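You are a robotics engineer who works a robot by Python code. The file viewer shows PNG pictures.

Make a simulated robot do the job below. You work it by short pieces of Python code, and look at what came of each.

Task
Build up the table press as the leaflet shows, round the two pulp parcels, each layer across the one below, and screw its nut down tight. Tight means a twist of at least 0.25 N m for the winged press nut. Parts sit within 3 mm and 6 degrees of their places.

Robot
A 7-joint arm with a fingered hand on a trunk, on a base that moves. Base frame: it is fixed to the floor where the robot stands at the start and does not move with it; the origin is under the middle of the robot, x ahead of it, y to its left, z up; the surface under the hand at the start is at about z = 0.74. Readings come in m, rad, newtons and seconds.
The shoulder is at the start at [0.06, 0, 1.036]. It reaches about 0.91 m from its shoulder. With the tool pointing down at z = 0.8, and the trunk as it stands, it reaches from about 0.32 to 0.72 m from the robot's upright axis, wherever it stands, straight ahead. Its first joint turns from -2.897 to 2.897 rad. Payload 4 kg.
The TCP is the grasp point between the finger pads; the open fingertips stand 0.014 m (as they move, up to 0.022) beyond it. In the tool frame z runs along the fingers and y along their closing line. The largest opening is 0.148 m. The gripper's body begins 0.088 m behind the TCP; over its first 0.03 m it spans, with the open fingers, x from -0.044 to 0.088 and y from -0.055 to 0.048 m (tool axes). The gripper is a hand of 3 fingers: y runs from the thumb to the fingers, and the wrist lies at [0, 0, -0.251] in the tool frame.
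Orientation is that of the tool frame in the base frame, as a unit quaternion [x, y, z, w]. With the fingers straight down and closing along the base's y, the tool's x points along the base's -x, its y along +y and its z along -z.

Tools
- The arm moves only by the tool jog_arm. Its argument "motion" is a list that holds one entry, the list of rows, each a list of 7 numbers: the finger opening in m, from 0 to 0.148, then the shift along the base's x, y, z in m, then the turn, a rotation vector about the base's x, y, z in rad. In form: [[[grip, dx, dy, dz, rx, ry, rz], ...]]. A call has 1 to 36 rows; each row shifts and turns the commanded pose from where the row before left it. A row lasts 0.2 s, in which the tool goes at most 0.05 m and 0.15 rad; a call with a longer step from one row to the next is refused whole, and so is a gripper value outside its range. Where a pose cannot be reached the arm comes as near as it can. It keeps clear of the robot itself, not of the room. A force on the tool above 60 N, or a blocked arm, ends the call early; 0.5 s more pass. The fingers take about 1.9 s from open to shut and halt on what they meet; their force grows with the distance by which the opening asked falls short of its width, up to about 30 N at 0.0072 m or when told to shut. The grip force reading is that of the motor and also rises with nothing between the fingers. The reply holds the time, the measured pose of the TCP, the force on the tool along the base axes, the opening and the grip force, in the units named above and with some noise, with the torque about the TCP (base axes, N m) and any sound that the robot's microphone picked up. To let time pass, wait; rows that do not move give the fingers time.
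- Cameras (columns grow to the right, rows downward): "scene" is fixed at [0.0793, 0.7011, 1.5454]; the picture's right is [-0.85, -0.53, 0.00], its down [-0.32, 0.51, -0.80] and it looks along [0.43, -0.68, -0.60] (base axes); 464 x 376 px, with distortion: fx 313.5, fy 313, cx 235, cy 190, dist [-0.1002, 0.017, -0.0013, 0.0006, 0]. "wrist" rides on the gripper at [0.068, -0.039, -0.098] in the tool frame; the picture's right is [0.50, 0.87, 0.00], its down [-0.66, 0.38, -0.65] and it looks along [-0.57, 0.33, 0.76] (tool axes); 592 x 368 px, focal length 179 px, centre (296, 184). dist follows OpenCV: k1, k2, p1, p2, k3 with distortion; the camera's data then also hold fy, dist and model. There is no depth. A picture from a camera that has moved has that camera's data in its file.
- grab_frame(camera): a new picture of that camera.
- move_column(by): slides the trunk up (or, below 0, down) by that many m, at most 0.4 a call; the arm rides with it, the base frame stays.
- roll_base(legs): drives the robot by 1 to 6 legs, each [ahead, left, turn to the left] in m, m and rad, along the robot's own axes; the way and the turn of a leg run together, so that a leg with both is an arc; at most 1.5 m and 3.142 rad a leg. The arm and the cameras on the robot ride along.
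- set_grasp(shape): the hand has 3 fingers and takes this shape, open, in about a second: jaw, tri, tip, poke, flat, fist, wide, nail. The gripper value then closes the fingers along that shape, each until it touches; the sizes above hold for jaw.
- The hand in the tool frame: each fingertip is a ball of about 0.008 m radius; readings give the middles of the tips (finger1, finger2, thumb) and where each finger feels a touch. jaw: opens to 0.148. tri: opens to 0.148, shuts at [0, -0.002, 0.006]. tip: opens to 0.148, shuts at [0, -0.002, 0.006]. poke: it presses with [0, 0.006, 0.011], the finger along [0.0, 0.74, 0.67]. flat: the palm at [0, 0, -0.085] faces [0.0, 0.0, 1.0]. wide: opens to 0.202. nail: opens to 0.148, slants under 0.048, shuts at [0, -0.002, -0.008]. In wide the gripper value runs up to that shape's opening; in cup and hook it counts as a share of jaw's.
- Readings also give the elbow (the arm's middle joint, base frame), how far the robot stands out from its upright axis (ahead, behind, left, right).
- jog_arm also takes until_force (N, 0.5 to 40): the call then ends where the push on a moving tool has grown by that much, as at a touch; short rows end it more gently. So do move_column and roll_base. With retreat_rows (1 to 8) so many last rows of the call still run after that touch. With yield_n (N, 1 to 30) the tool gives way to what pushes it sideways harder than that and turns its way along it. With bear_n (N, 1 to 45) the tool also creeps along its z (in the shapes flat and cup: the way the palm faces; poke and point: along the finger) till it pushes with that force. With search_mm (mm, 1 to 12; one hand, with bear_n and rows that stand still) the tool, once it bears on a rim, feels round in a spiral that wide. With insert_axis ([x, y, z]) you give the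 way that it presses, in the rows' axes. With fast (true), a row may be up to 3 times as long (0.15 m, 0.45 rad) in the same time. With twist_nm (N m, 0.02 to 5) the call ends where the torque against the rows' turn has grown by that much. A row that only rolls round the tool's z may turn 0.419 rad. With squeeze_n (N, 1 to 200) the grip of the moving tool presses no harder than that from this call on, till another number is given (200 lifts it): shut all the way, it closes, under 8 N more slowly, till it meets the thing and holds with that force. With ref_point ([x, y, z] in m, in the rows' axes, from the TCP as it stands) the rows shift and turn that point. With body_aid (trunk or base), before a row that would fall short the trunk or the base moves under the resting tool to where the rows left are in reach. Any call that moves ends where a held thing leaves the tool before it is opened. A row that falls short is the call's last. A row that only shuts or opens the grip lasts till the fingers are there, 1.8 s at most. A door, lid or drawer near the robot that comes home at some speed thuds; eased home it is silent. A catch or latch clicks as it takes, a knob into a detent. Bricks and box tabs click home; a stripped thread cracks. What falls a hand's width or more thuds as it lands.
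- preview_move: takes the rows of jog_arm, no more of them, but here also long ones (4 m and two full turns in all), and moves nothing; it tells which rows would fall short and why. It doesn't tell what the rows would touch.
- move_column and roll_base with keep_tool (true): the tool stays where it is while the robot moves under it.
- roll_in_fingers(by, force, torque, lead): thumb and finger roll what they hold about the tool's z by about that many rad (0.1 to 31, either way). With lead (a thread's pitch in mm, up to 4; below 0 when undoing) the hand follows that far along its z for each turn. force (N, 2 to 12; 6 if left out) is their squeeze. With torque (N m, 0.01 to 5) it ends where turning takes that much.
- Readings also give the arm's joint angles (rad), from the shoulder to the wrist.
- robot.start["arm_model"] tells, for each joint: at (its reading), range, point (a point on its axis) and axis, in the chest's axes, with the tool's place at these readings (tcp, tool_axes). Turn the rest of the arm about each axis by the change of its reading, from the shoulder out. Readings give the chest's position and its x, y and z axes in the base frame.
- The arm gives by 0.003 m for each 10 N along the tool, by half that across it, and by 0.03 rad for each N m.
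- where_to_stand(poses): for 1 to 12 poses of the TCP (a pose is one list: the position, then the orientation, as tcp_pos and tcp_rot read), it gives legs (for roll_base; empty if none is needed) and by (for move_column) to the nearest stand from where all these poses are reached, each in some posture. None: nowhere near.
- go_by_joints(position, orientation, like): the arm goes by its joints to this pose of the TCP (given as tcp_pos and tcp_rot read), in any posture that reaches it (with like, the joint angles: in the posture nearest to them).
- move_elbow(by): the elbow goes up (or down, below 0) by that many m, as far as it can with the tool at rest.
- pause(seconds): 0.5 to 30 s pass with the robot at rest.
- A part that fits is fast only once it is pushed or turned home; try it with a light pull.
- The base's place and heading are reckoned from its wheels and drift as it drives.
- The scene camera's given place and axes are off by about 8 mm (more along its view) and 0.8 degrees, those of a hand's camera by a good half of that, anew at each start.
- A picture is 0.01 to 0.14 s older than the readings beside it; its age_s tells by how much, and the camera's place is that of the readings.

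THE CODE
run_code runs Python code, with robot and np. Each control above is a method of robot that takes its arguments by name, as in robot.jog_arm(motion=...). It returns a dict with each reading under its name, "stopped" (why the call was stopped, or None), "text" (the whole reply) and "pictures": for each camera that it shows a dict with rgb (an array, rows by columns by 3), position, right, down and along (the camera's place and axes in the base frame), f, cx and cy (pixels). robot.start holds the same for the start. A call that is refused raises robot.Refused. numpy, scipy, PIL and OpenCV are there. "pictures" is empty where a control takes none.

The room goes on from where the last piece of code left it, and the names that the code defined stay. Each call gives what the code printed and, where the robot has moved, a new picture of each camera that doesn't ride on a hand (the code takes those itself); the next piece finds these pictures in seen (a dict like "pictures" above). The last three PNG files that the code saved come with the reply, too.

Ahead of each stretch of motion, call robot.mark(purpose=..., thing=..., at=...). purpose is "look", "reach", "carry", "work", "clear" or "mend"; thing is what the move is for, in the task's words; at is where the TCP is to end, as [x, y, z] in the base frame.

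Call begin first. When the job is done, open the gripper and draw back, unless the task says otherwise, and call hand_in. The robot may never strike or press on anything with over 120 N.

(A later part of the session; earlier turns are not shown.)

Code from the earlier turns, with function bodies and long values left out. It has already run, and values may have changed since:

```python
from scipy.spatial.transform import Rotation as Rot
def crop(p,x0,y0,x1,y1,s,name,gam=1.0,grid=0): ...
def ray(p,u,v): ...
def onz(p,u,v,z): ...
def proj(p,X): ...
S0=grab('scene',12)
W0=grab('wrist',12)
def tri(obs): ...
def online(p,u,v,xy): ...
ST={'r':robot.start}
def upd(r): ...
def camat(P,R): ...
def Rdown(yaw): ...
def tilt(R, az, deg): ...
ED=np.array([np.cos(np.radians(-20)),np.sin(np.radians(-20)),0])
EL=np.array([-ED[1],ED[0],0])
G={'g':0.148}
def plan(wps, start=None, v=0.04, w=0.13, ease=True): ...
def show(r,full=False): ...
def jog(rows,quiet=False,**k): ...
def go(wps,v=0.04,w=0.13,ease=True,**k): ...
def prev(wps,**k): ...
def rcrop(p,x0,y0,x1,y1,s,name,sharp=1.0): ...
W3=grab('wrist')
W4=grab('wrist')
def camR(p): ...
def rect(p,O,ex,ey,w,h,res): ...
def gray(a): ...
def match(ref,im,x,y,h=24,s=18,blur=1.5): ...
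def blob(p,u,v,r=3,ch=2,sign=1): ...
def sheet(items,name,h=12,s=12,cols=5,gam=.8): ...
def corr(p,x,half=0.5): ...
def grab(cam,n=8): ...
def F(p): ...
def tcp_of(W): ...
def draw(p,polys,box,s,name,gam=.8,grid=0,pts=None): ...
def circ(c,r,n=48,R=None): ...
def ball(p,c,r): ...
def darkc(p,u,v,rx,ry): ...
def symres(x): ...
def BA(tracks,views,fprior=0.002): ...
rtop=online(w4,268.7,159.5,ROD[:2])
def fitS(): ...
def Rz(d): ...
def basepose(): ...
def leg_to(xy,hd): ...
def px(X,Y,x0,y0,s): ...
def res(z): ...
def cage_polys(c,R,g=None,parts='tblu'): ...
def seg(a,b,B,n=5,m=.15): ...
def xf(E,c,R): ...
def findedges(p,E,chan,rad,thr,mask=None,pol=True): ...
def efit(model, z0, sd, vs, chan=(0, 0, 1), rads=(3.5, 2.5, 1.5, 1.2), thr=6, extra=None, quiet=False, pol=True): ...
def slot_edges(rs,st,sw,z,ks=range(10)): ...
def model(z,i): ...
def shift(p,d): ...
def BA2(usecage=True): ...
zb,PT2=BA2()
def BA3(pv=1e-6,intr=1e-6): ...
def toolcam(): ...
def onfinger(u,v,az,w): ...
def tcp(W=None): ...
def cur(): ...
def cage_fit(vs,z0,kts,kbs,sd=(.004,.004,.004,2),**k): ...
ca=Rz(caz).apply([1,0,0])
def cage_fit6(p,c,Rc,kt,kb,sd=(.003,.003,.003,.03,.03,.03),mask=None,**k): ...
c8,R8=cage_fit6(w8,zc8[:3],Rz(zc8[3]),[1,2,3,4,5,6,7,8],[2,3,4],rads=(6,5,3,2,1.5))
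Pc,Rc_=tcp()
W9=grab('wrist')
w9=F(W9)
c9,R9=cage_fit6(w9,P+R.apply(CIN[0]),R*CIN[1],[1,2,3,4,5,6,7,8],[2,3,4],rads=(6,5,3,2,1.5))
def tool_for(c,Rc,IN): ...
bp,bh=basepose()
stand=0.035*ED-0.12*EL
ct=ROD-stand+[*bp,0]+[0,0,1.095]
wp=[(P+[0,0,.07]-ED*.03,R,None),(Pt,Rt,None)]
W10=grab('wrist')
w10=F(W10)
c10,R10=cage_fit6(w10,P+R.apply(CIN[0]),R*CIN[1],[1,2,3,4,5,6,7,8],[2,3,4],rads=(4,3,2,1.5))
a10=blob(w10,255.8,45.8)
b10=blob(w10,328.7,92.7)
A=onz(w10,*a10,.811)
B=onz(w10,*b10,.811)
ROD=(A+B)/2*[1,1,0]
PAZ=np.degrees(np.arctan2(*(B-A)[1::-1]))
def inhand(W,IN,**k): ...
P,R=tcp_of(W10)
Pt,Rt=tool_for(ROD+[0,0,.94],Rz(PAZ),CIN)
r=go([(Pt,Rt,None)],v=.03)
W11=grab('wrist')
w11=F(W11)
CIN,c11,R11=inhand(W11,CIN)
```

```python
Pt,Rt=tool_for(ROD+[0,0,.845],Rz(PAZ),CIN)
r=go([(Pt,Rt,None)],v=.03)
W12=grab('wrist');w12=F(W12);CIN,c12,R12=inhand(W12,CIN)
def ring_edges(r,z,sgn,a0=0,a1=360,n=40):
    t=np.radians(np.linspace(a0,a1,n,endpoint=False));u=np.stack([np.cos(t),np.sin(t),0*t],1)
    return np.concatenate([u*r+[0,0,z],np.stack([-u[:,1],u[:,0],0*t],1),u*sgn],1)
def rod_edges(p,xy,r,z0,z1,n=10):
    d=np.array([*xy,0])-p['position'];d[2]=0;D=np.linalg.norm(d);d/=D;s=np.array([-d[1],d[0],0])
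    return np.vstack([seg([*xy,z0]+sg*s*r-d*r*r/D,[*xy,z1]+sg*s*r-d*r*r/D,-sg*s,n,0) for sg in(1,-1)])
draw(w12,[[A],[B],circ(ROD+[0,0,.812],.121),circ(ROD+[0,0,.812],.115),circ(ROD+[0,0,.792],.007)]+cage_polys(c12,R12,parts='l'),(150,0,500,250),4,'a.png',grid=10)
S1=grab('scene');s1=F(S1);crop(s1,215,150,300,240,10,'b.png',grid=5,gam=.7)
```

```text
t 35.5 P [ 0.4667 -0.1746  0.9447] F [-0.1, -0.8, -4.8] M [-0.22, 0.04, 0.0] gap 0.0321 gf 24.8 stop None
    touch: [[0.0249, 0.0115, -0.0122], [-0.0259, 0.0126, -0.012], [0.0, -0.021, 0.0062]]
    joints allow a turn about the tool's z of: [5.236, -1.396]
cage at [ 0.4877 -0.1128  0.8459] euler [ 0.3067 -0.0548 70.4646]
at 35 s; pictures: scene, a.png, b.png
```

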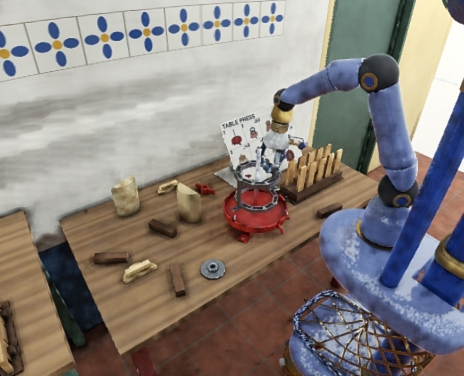

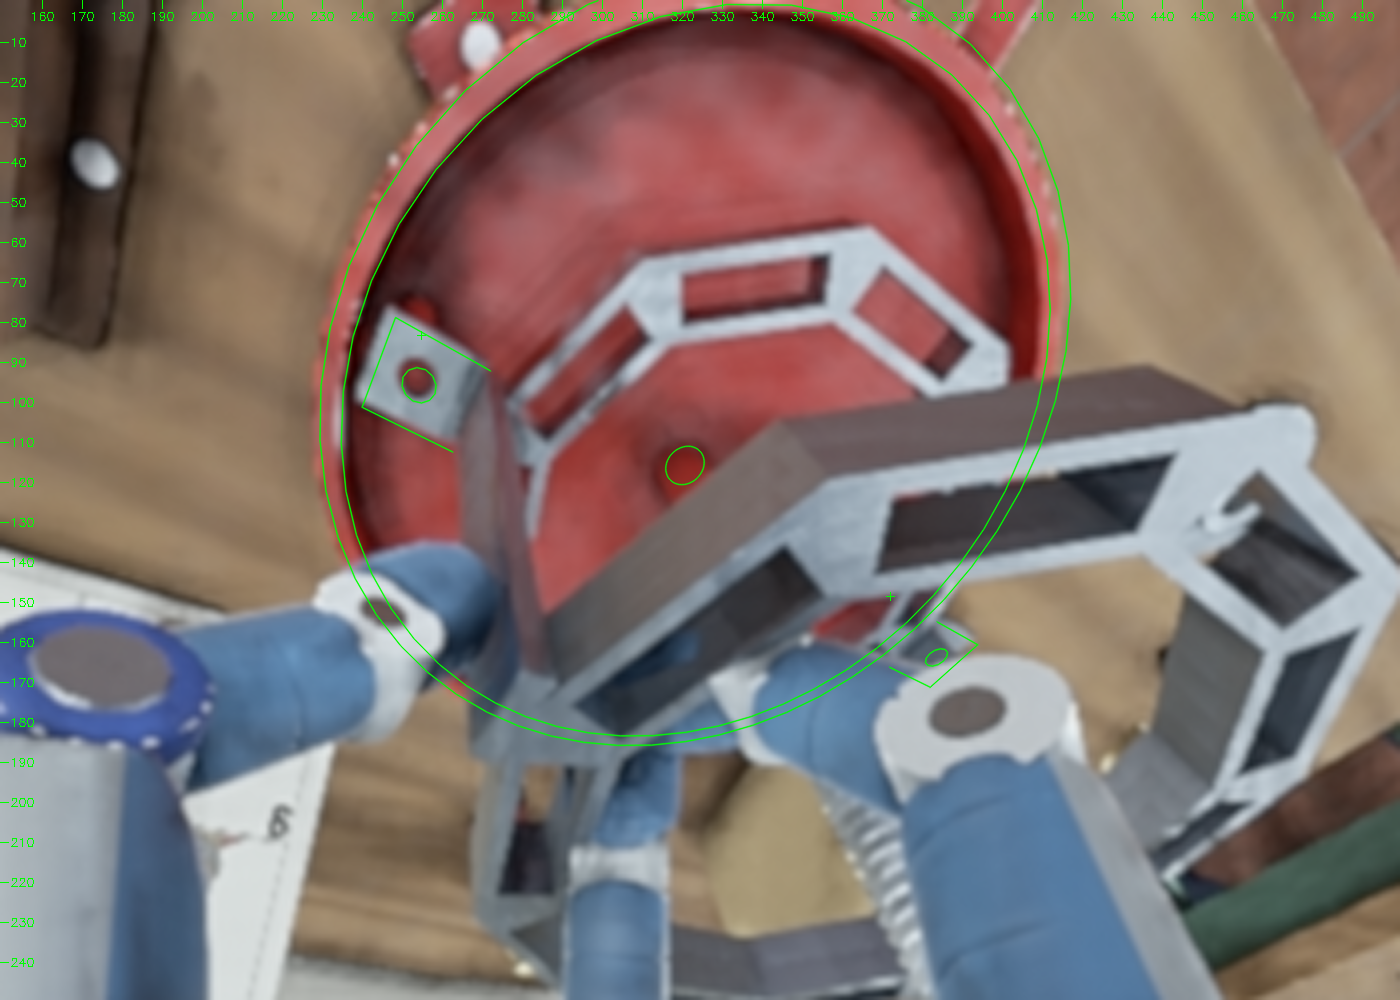

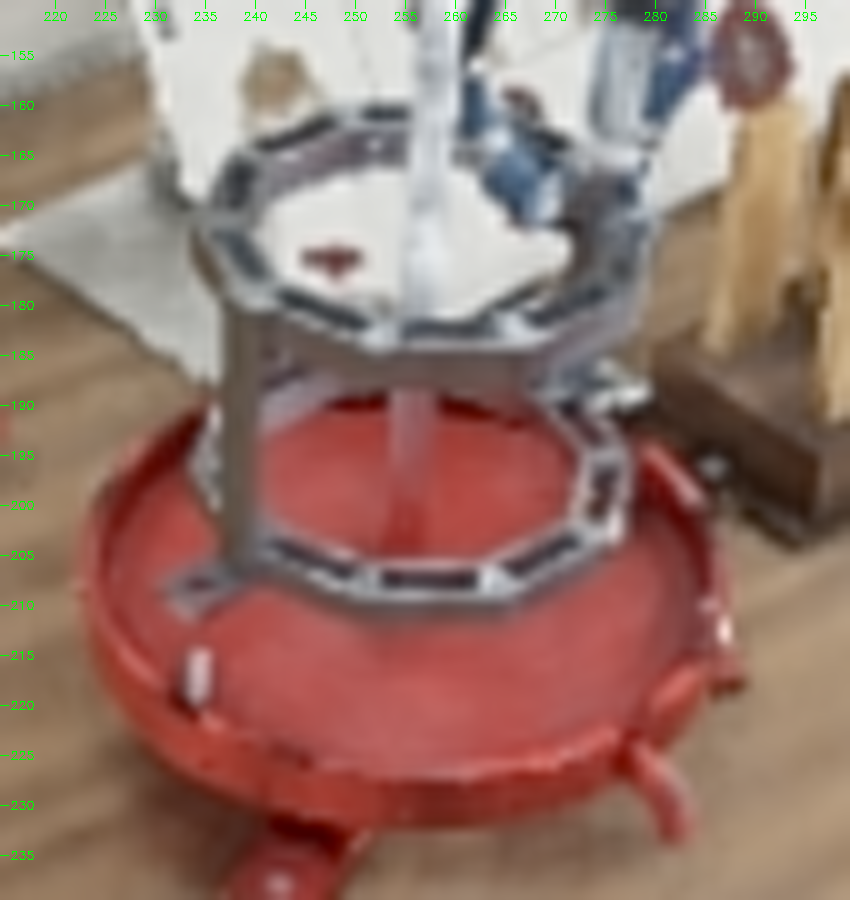

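```python
RED=(1,-1,0)
def tray_model(z,i): return xf(ring_edges(z[3],z[2],-1,n=90),[z[0],z[1],0],Rz(0))
def boxmask(*bs): return lambda u,E: np.any([(u[:,0]>b[0])&(u[:,0]<b[2])&(u[:,1]>b[1])&(u[:,1]<b[3]) for b in bs],0)
m10=boxmask((230,15,262,72),(320,12,350,55),(280,112,315,125));m11=boxmask((225,22,262,128),(365,12,385,62));m12=boxmask((220,25,262,135),(400,15,425,92))
zt=efit(tray_model,[*ROD[:2],.812,.122],[.005,.005,.005,.003],[(w10,m10),(w11,m11),(w12,m12)],chan=RED)
w0,w3,w4=F(W0),F(W3),F(W4)
zt0=efit(tray_model,[.482,-.116,.812,.122],[.005,.005,.005,.003],[(w0,None),(w3,None),(w4,None)],chan=RED)
for w,m in ((w10,m10),(w11,m11),(w12,m12)): efit(tray_model,zt,[.005,.005,.001,.0002],[(w,m)],chan=RED)
a11=(253.8,63.0)
print(tri([(w10,*a10),(w11,*a11)]),onz(w11,*a11,.811))
print(tri([(w10,*blob(w10,211,24)),(w11,*blob(w11,193,32,5)),(w12,*blob(w12,173.3,40,7))]))
draw(w12,cage_polys(c12,R12),(230,40,500,200),5,'a.png',gam=.7)
sheet([(w10,*a10),(w10,*b10),(w11,*a11),(w12,254,80),(w12,383,160)],'b.png')
```

```text
fit [ 0.4887 -0.1136  0.8075  0.1223] 
  sd [0.0004 0.0004 0.0011 0.0005] n [32, 27, 24] med 0.28
fit [ 0.4829 -0.1157  0.8116  0.121 ] 
  sd [0.0001 0.0001 0.0004 0.0001] n [61, 24, 83] med 0.22
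fit [ 0.4889 -0.114   0.808   0.1223] 
  sd [0.0003 0.0003 0.001  0.0002] n [32] med 0.12
fit [ 0.4888 -0.1133  0.8064  0.1222] 
  sd [0.0003 0.0003 0.0009 0.0002] n [27] med 0.29
fit [ 0.4882 -0.1137  0.8072  0.1222] 
  sd [0.0004 0.0002 0.0006 0.0002] n [25] med 0.18
(array([ 0.4571, -0.2065,  0.7892]), [array([-0.4, -0.3]), array([0.6, 0.4])]) [ 0.4524 -0.207   0.811 ]
(array([ 0.441 , -0.2972,  0.753 ]), [array([0.2, 0.2]), array([-0.5,  0.1]), array([ 0.2, -0.4])])
at 35 s; pictures: a.png, b.png
```

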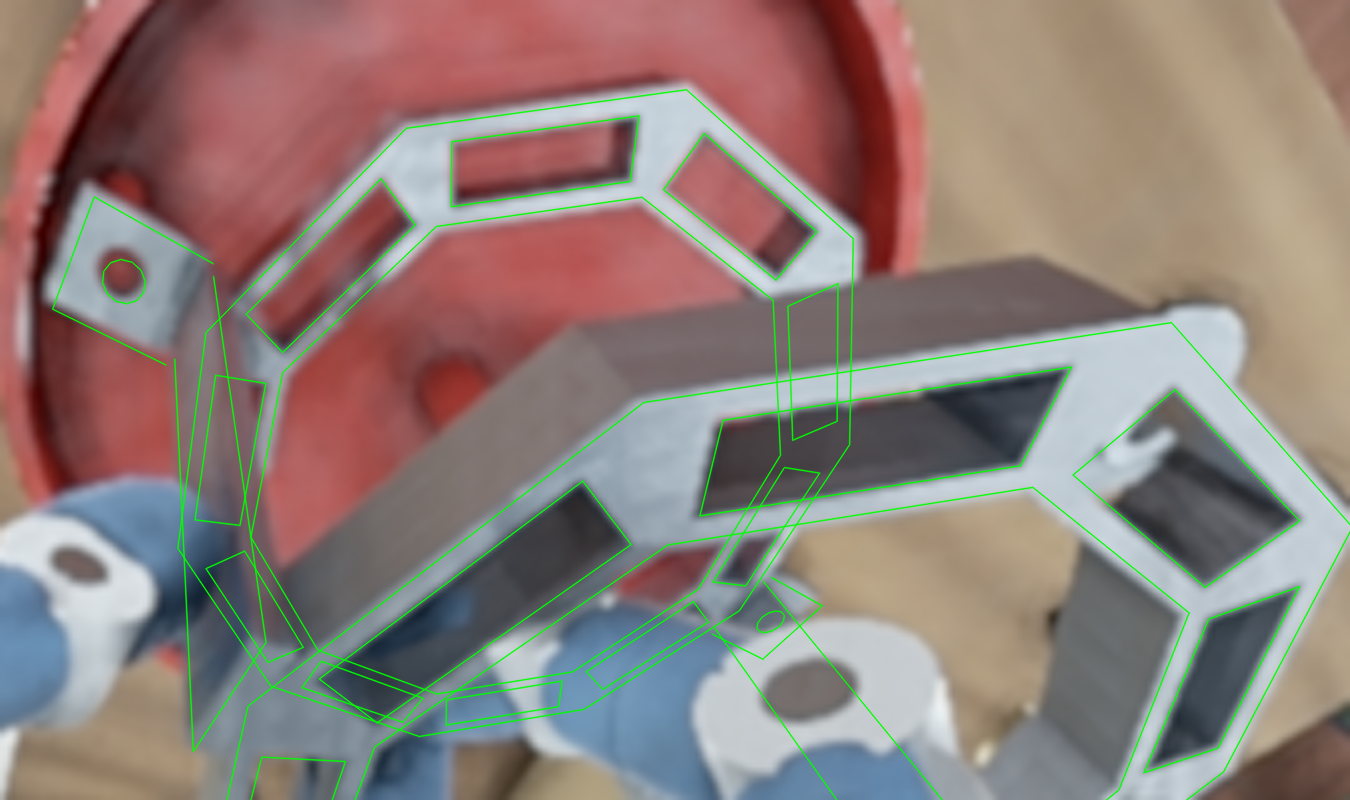

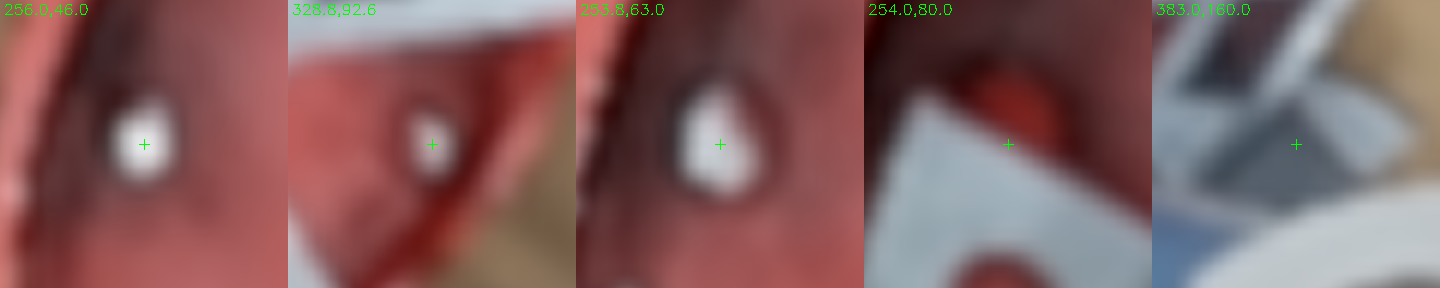

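```python
def inplane(w,u,v,c,Rc,axis=1):
    o=Rc.inv().apply(w['position']-c);d=Rc.inv().apply(ray(w,u,v));return o-d*o[axis]/d[axis]
h12=blob(dict(rgb=w12['rgb']),253.6,93.7,6,ch=2,sign=-1);print(h12,inplane(w12,*h12,c12,R12))
h11=blob(dict(rgb=w11['rgb']),253.6,93.7,6,ch=2,sign=-1);print(h11,inplane(w11,*h11,c11,R11))
for z in (.789,.792): print(z,onz(w12,254.4,78.3,z),onz(w12,320,117.5,z))
for z in (.806,.809,.812): print(z,onz(w11,254.4,64.3,z),onz(w10,256.1,46.6,z),onz(w10,329,93.2,z))
print(c12+R12.apply([-.0985,0,0]),c12+R12.apply([.0985,0,0]))
```

```text
(np.float64(253.74227942445052), np.float64(94.04747938304406)) [-0.0991  0.     -0.0002]
(np.float64(253.53284555431844), np.float64(94.23731509463973)) [-0.0995  0.      0.0001]
0.789 [ 0.4551 -0.2065  0.789 ] [ 0.4908 -0.1119  0.789 ]
0.792 [ 0.4544 -0.2065  0.792 ] [ 0.4896 -0.113   0.792 ]
0.806 [ 0.4549 -0.2062  0.806 ] [ 0.456  -0.2054  0.806 ] [ 0.5229 -0.0166  0.806 ]
0.809 [ 0.4543 -0.2061  0.809 ] [ 0.4556 -0.2054  0.809 ] [ 0.5221 -0.0178  0.809 ]
0.812 [ 0.4537 -0.2061  0.812 ] [ 0.4552 -0.2055  0.812 ] [ 0.5212 -0.019   0.812 ]
[ 0.4548 -0.2056  0.8458] [ 0.5206 -0.0199  0.846 ]
at 35 s; pictures: none, as the robot has not moved
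```

```python
ROD=np.array([.4885,-.1131,0]);PAZ=70.0
Pt,Rt=tool_for(ROD+[0,0,.823],Rz(PAZ),CIN)
r=go([(Pt,Rt,None)],v=.012)
W13=grab('wrist');w13=F(W13);CIN,c13,R13=inhand(W13,CIN)
Pt,Rt=tool_for(ROD+[0,0,.821],Rz(PAZ),CIN)
print(c13+R13.apply([-.0992,0,0]),c13+R13.apply([.0992,0,0]))
efit(tray_model,zt,[.005,.005,.001,.0002],[(w13,boxmask((215,25,262,135),(400,15,440,92)))],chan=RED)
S1=grab('scene');s1=F(S1);crop(s1,215,160,300,240,10,'b.png',grid=5,gam=.7)
draw(w13,cage_polys(c13,R13,parts='l'),(220,40,420,200),6,'a.png',gam=.7)
```

```text
t 36.3 P [ 0.4676 -0.1759  0.921 ] F [0.3, 1.1, -4.1] M [-0.25, 0.07, 0.05] gap 0.0321 gf 24.9 stop None
    touch: [[0.0248, 0.0111, -0.0114], [-0.026, 0.0123, -0.0123], [0.0002, -0.0207, 0.006]]
    joints allow a turn about the tool's z of: [5.236, -1.396]
cage at [ 0.4902 -0.1139  0.8219] euler [-0.0822  0.1134 70.099 ]
[ 0.4565 -0.2072  0.8221] [ 0.524  -0.0206  0.8217]
fit [ 0.4897 -0.1135  0.8071  0.1222] 
  sd [0.0004 0.0002 0.0007 0.0002] n [24] med 0.26
at 36 s; pictures: scene, b.png, a.png
```

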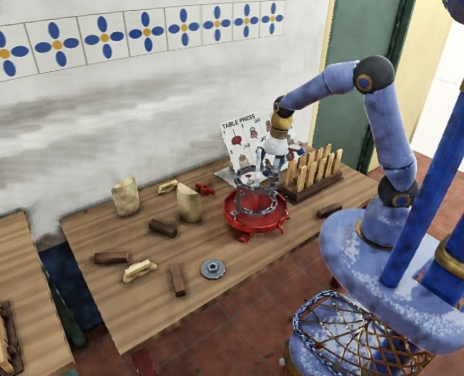

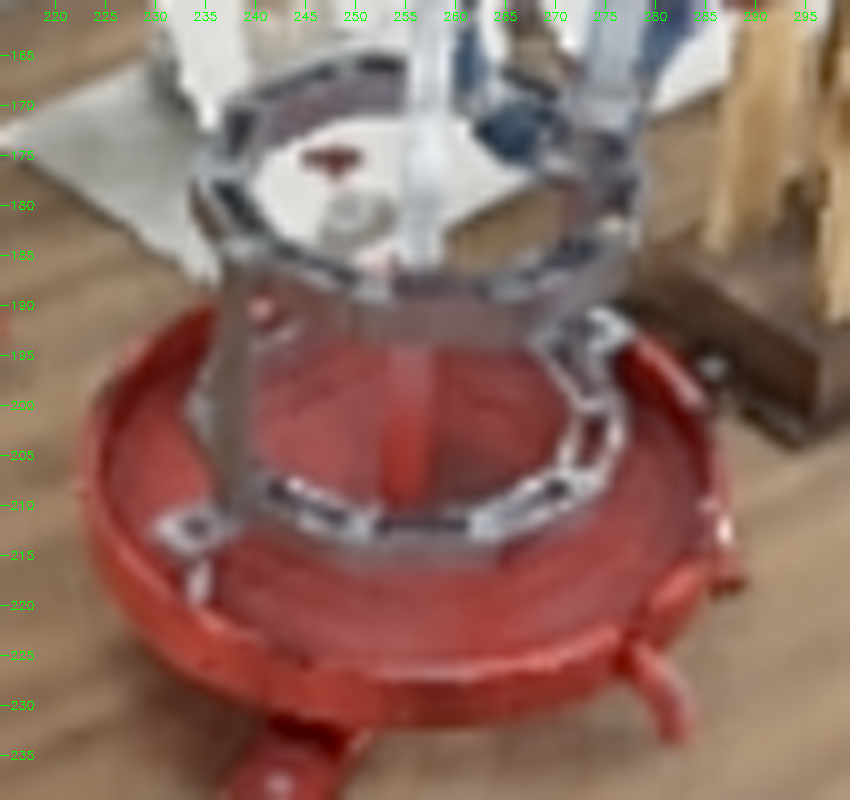

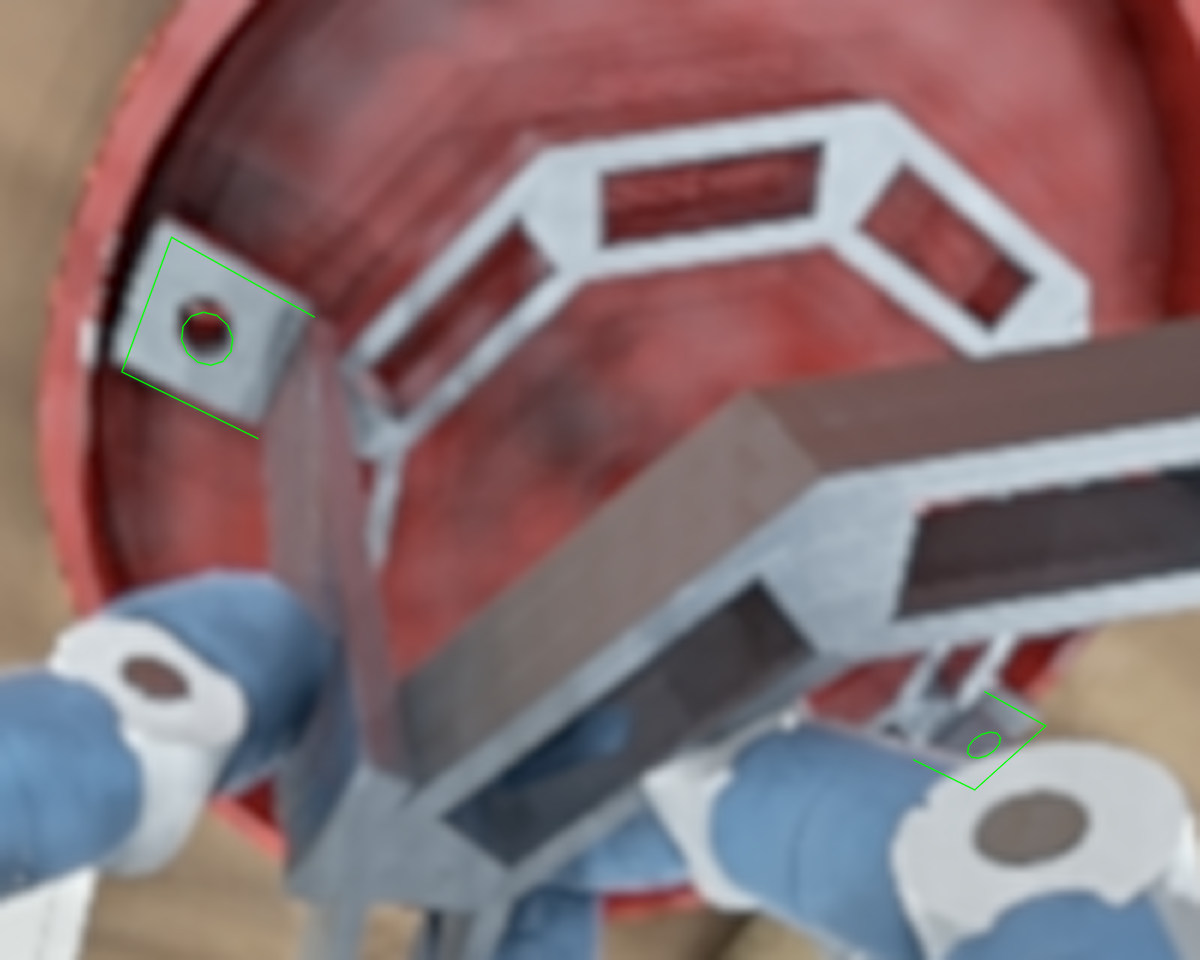

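```python
def rel(d,rv=(0,0,0),n=1,g=None):
    return [[float(G['g'] if g is None else g),*map(float,np.array(d)/n),*map(float,np.array(rv)/n)] for i in range(n)]
r=jog(rel([-.0005,.0004,-.002])+rel([0,0,-.033],n=11),until_force=6)
W14=grab('wrist');w14=F(W14);_,c14,R14=inhand(W14,CIN)
S1=grab('scene');s1=F(S1);crop(s1,215,160,300,240,10,'b.png',grid=5,gam=.7)
draw(w14,cage_polys(c14,R14,parts='l'),(220,40,420,200),6,'a.png',gam=.7)
```

```text
t 39.1 P [ 0.4666 -0.1758  0.8965] F [-0.6, -0.6, -1.5] M [-0.26, 0.1, 0.0] gap 0.0316 gf 25.3 stop stopped in row 12: the force on the tool changed by as much as was asked; the commanded pose now lies on the row's line, as far along as the tool got
    touch: [[0.0251, 0.0122, -0.0122], [-0.0267, 0.012, -0.0124], [-0.0004, -0.0204, 0.0059]]
    joints allow a turn about the tool's z of: [5.236, -1.396]
    stopped in row 12: the force on the tool changed by as much as was asked; the commanded pose now lies on the row's line, as far along as the tool got
cage at [ 0.4888 -0.1129  0.796 ] euler [-0.0388 -0.0236 69.8746]
at 39 s; pictures: scene, b.png, a.png
```

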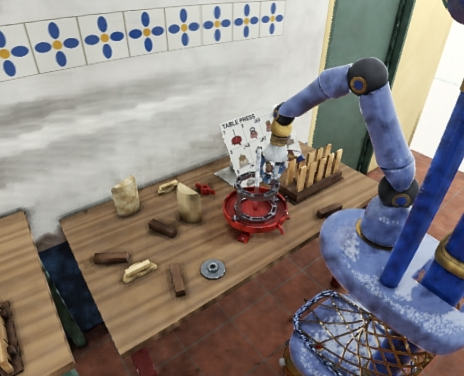

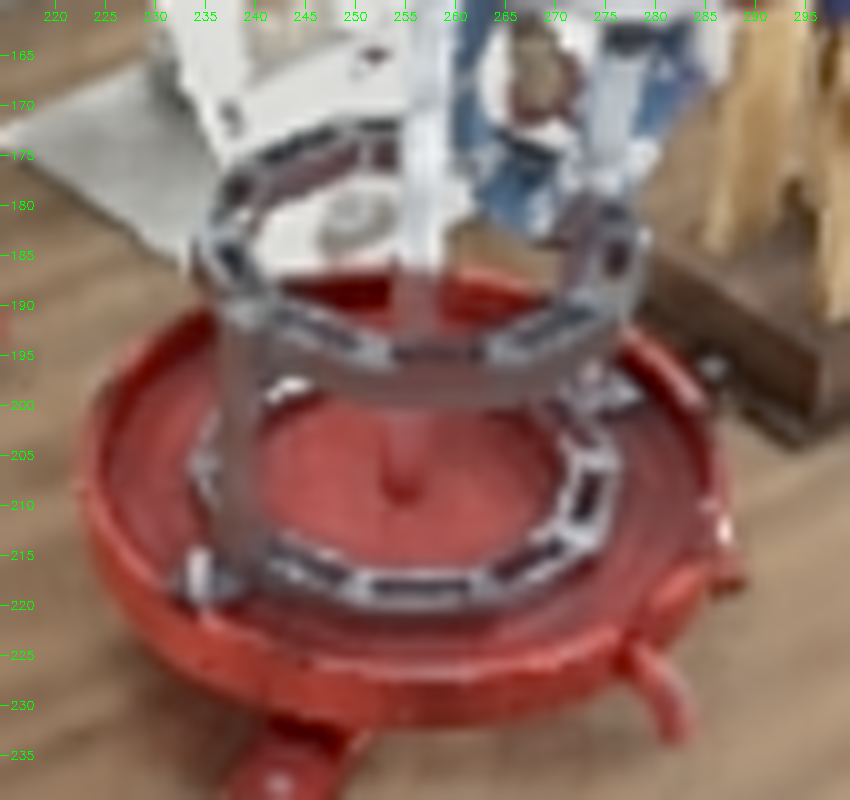

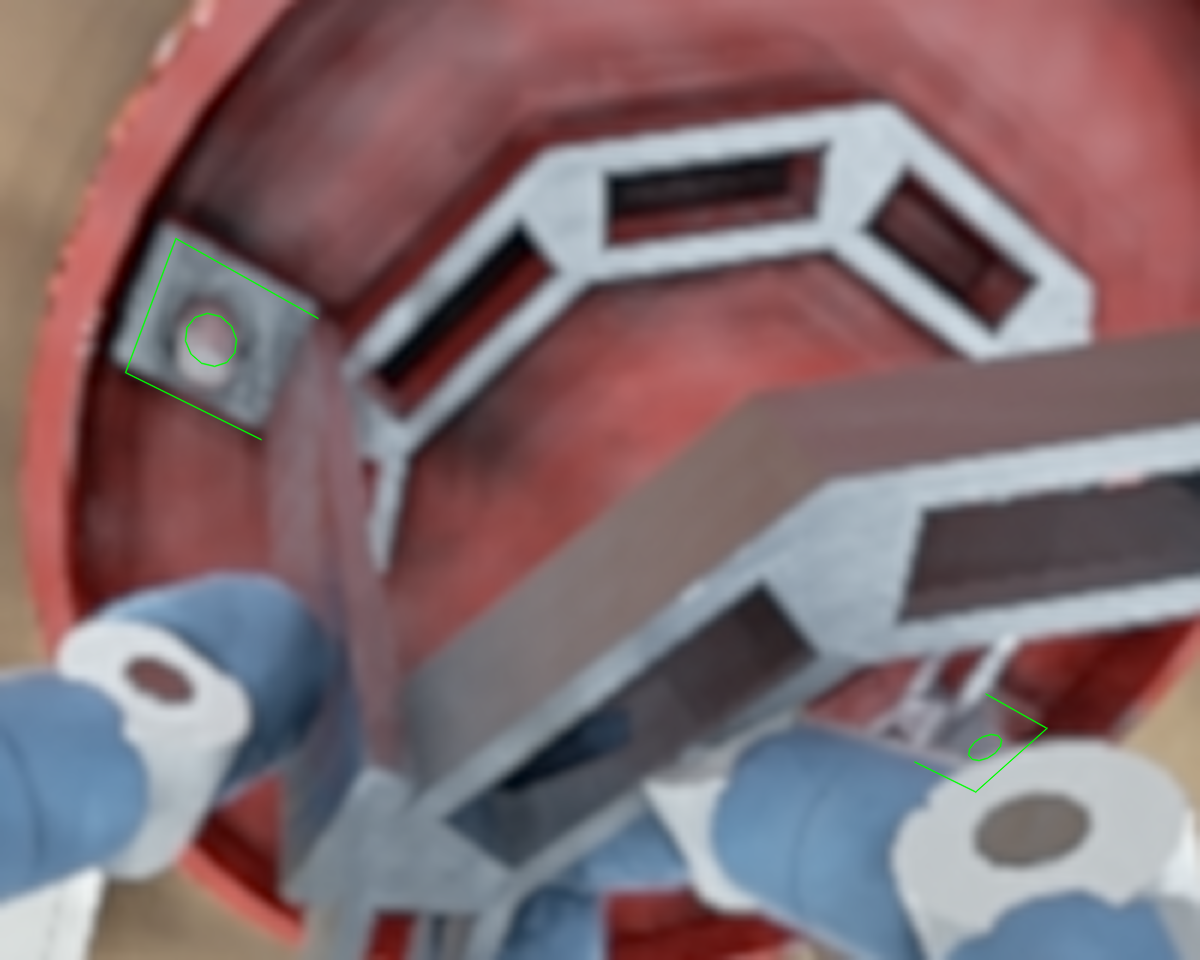

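```python
pa=Rz(PAZ).apply([1,0,0])
robot.mark(purpose="clear",thing="hoop cage",at=[.465,-.175,.95])
r=jog(rel(pa*.002,g=.042)+rel(pa*.004,g=.054)+rel([0,0,0],g=.054)+rel([0,0,.008],g=.054)+rel([0,0,.016],g=.054)+rel([0,0,.026],g=.054));print(r['fingertips'])
W15=grab('wrist');w15=F(W15)
c15,R15=cage_fit6(w15,c14,R14,[0,1,2,3,4,5,6],[2,3,4,5,6])
Pv=np.array([.43,-.31,.975])
robot.mark(purpose="reach",thing="stave",at=Pv.tolist())
r=go([(Pv,Rdown(-110),.05)]);print(r['fingertips'],r['joint angles'])
W16=grab('wrist');w16=F(W16)
crop(w16,130,0,480,280,4,'a.png',grid=10)
crop(w15,0,0,592,368,2.5,'b.png',grid=20)
```

```text
t 40.8 P [ 0.468  -0.1683  0.9446] F [0.2, -0.3, -0.3] M [0.0, 0.03, -0.02] gap 0.051 gf 0.1 stop None
    joints allow a turn about the tool's z of: [5.236, -1.396]
[[0.0277, 0.0162, 0.0062], [-0.0282, 0.0165, 0.0068], [-0.0005, -0.0342, 0.0057]]
fit [ 0.4901 -0.1124  0.7946  0.001   0.0036  0.0037] 
  sd [0.0001 0.0001 0.0001 0.0012 0.0012 0.0016] n [167] med 0.19
cage at [ 0.4901 -0.1124  0.7946] euler [ 0.1736 -0.0078 70.0888]
t 44.3 P [ 0.4292 -0.3112  0.9759] F [-0.3, -0.1, -0.1] M [-0.01, 0.0, -0.03] gap 0.0499 gf 0.1 stop None
    joints allow a turn about the tool's z of: [4.014, -2.793]
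[[0.0274, 0.0168, 0.0059], [-0.0287, 0.017, 0.0066], [0.0003, -0.0334, 0.0063]] [-0.778, 0.377, -1.014, 1.855, 0.356, 1.107, -0.374]
at 44 s; pictures: scene, a.png, b.png
```

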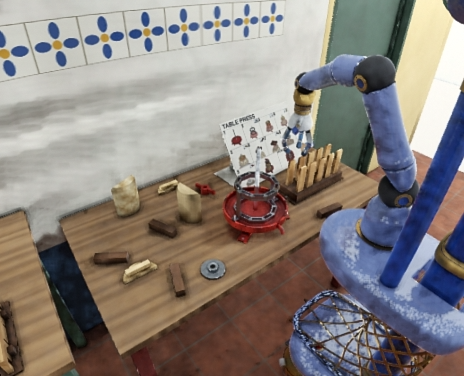

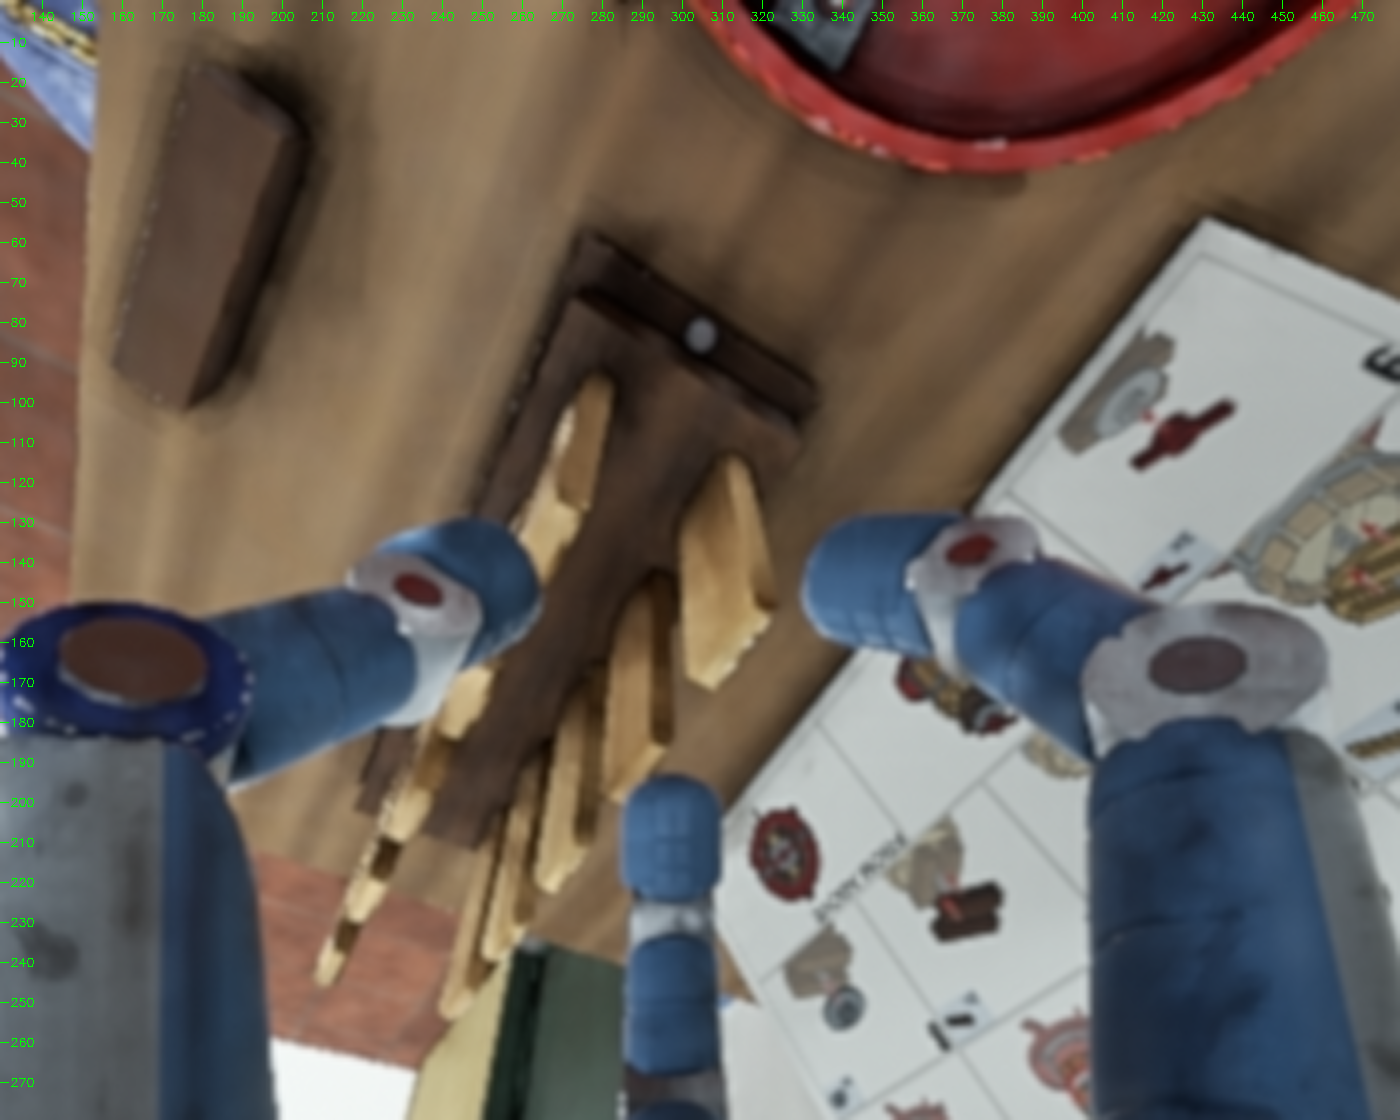

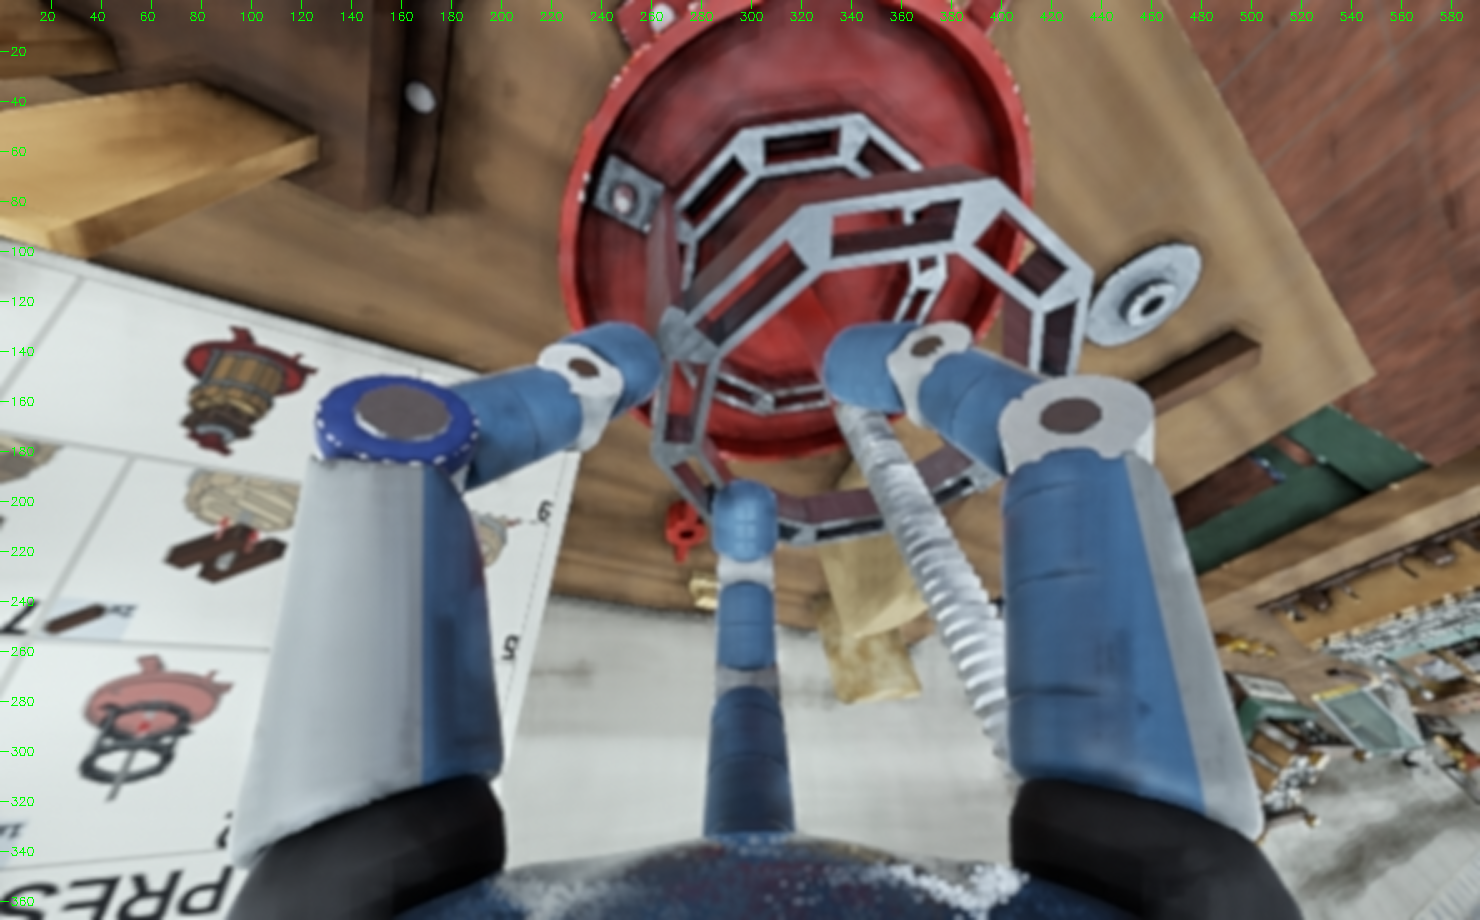

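```python
def drift(p,c0,c1,deg):
    q=dict(p);R=Rz(deg);q['position']=np.array([*c1[:2],0])+R.apply(p['position']-[*c0[:2],0])
    for k in('right','down','along'): q[k]=R.apply(p[k])
    return q
C0=np.array([.4829,-.1157]);C2=np.array([.4892,-.1131])
v0,v3,v4=[drift(F(W),C0,C2,.5) for W in (W0,W3,W4)];sv=drift(F(S0),C0,C2,.5)
f1,e=tri([(v0,224,147),(v3,223.5,83),(sv,303,166.5)]);print(f1,e)
b1,e=tri([(v0,208.5,163),(v3,254,126.5),(w16,312.7,161.5)]);print(b1,e)
f5_,e=tri([(v0,93,40),(w16,212.5,240.5),(sv,339.5,149)]);print(f5_,e)
b5,e=tri([(v0,82.5,71),(w16,242.5,249.5),(sv,328.5,144)]);print(b5,e)
def box(c,R,sx,sy,z0,z1):
    q=np.array([[1,1],[1,-1],[-1,-1],[-1,1],[1,1]])*[sx/2,sy/2];L=[np.c_[q,np.full(5,z)] for z in (z0,z1)]+[np.array([[*a,z0],[*a,z1]]) for a in q[:4]]
    return [np.array(c)+R.apply(l) for l in L]
RAZ=np.degrees(np.arctan2(*(f1-f5_)[1::-1]));print(RAZ,np.linalg.norm(f1-f5_)/4,np.linalg.norm(f1-b1))
def staves(): return [f1+(f5_-f1)*i/4 for i in range(5)]+[b1+(b5-b1)*i/4 for i in range(5)]
L=sum([box(c,Rz(RAZ),.031,.008,-.11,0) for c in staves()],[])
draw(w16,L,(195,80,335,265),6,'a.png');draw(v0,L,(60,15,260,180),6,'b.png');draw(v3,L,(160,45,290,190),7,'c.png')
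```

```text
[ 0.3978 -0.3314  0.8976] [array([-1.3, -0. ]), array([ 1.1, -2.2]), array([ 0.2, -0. ])]
[ 0.453  -0.3499  0.9015] [array([-1.3,  0.1]), array([ 1.9, -2.7]), array([-1. ,  1.5])]
[ 0.3179 -0.546   0.8979] [array([-1. , -0.6]), array([-1.1,  1.3]), array([-0.6,  0.6])]
[ 0.372  -0.5618  0.9006] [array([ 0.4, -0.4]), array([-0.1,  1. ]), array([-0.2,  0.2])]
69.5632584429061 0.0572541752926002 0.05829404729420529
at 44 s; pictures: a.png, b.png, c.png
```

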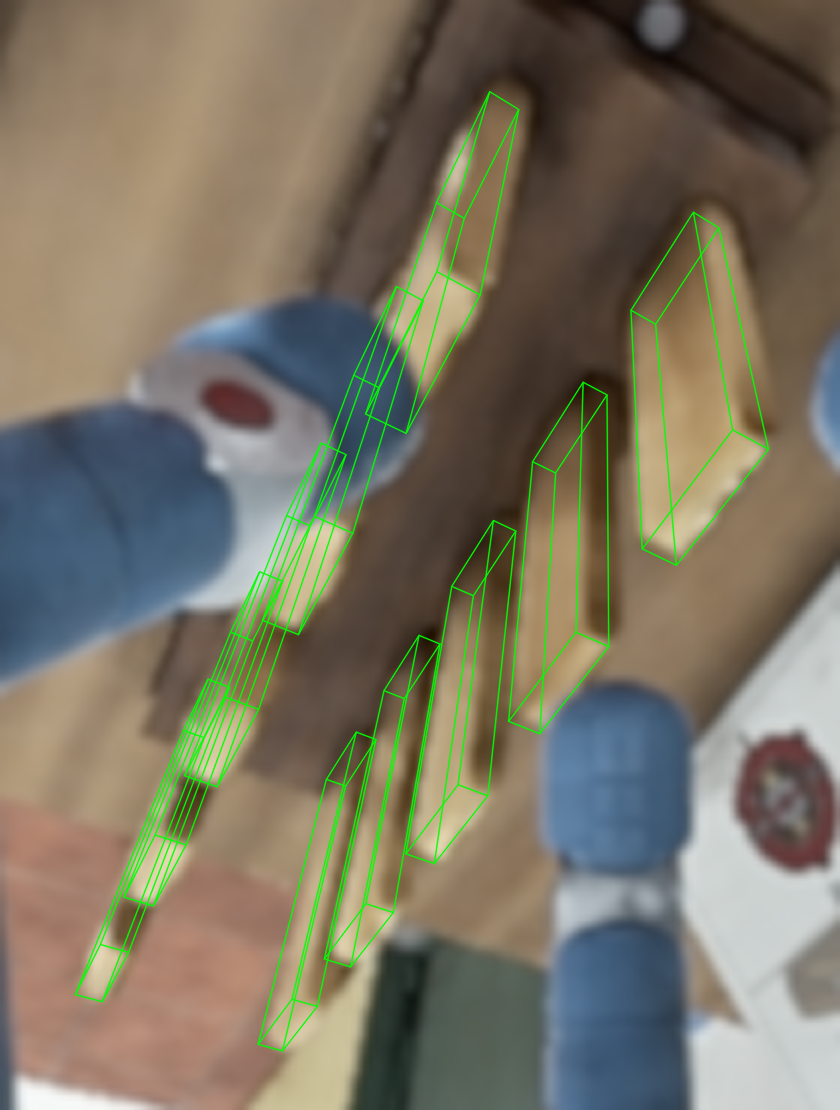

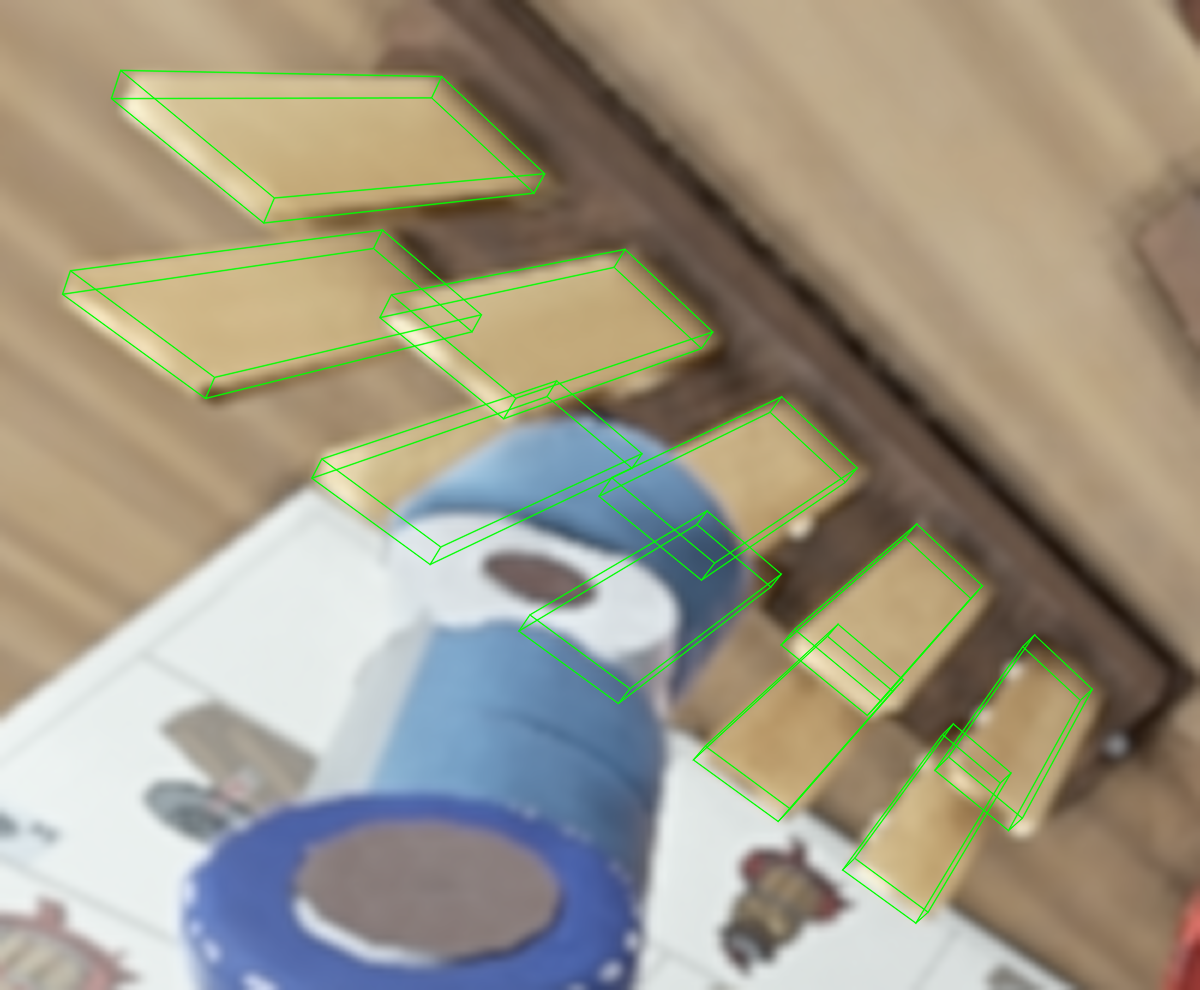

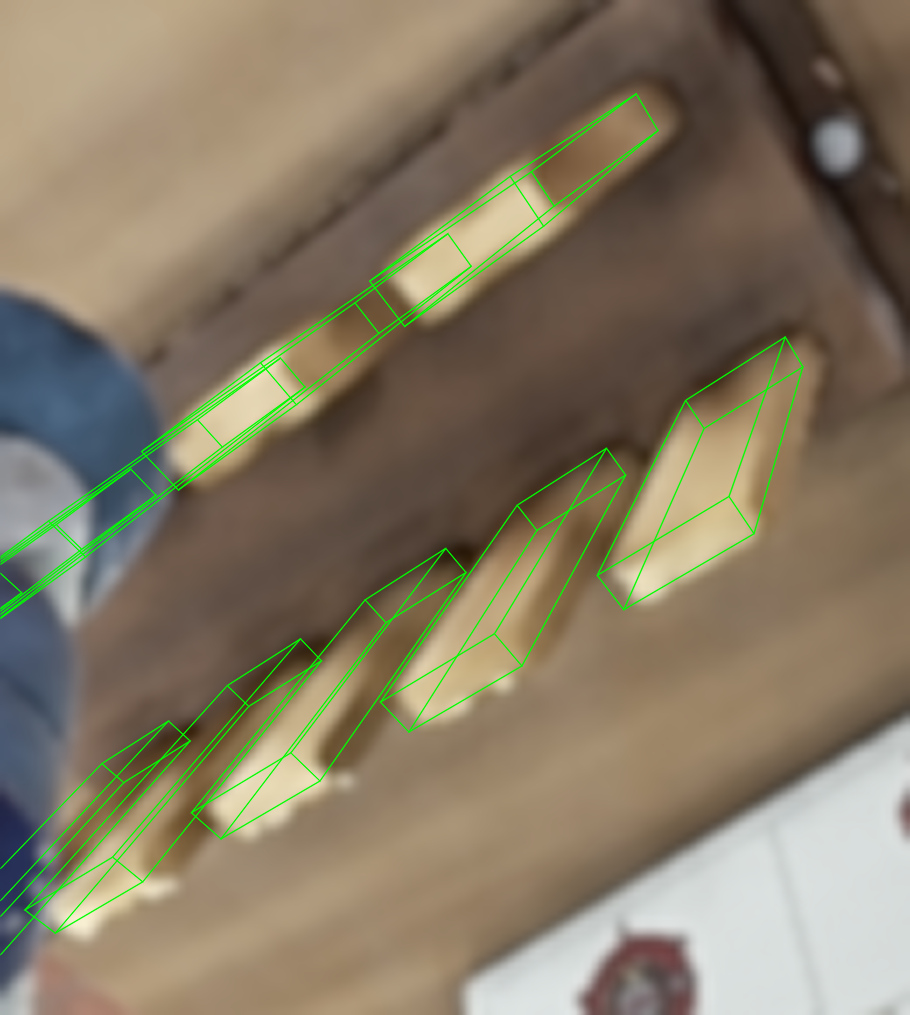

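```python
def cur():
    P,R=tcp();r=ST['r'];P2=np.array(r['tcp_pos']);R2=Rot.from_quat(r['tcp_rot'])
    return (P+P2)/2,Rot.from_rotvec((R2*R.inv()).as_rotvec()/2)*R
SV=staves();RAZ=70.0
for s_ in SV: s_[2]=.898
SV[0]=SV[0]+[.0008,.002,0]
Rp=Rdown(RAZ-180);ty=Rp.apply([0,1,0])
Pg=SV[0]+ty*.002
robot.mark(purpose="reach",thing="stave",at=(Pg-[0,0,.008]).tolist())
r=go([(Pg+[0,0,.028],Rp,.045)],v=.03);print(r['fingertips'])
W17=grab('wrist');w17=F(W17)
L=sum([box(c,Rz(RAZ),.032,.008,-.11,0) for c in (SV[0],SV[1],SV[5],SV[6])],[])
draw(w17,L,(230,50,410,240),6,'a.png');crop(w17,230,50,410,240,6,'b.png',grid=10,gam=.8)
```

```text
t 46.1 P [ 0.4019 -0.3301  0.9243] F [0.2, -0.4, 0.1] M [0.0, -0.02, 0.0] gap 0.0453 gf 0.0 stop None
    joints allow a turn about the tool's z of: [4.189, -2.793]
[[0.0261, 0.0151, 0.0061], [-0.0273, 0.0165, 0.006], [0.0003, -0.0313, 0.0062]]
at 46 s; pictures: scene, a.png, b.png
```

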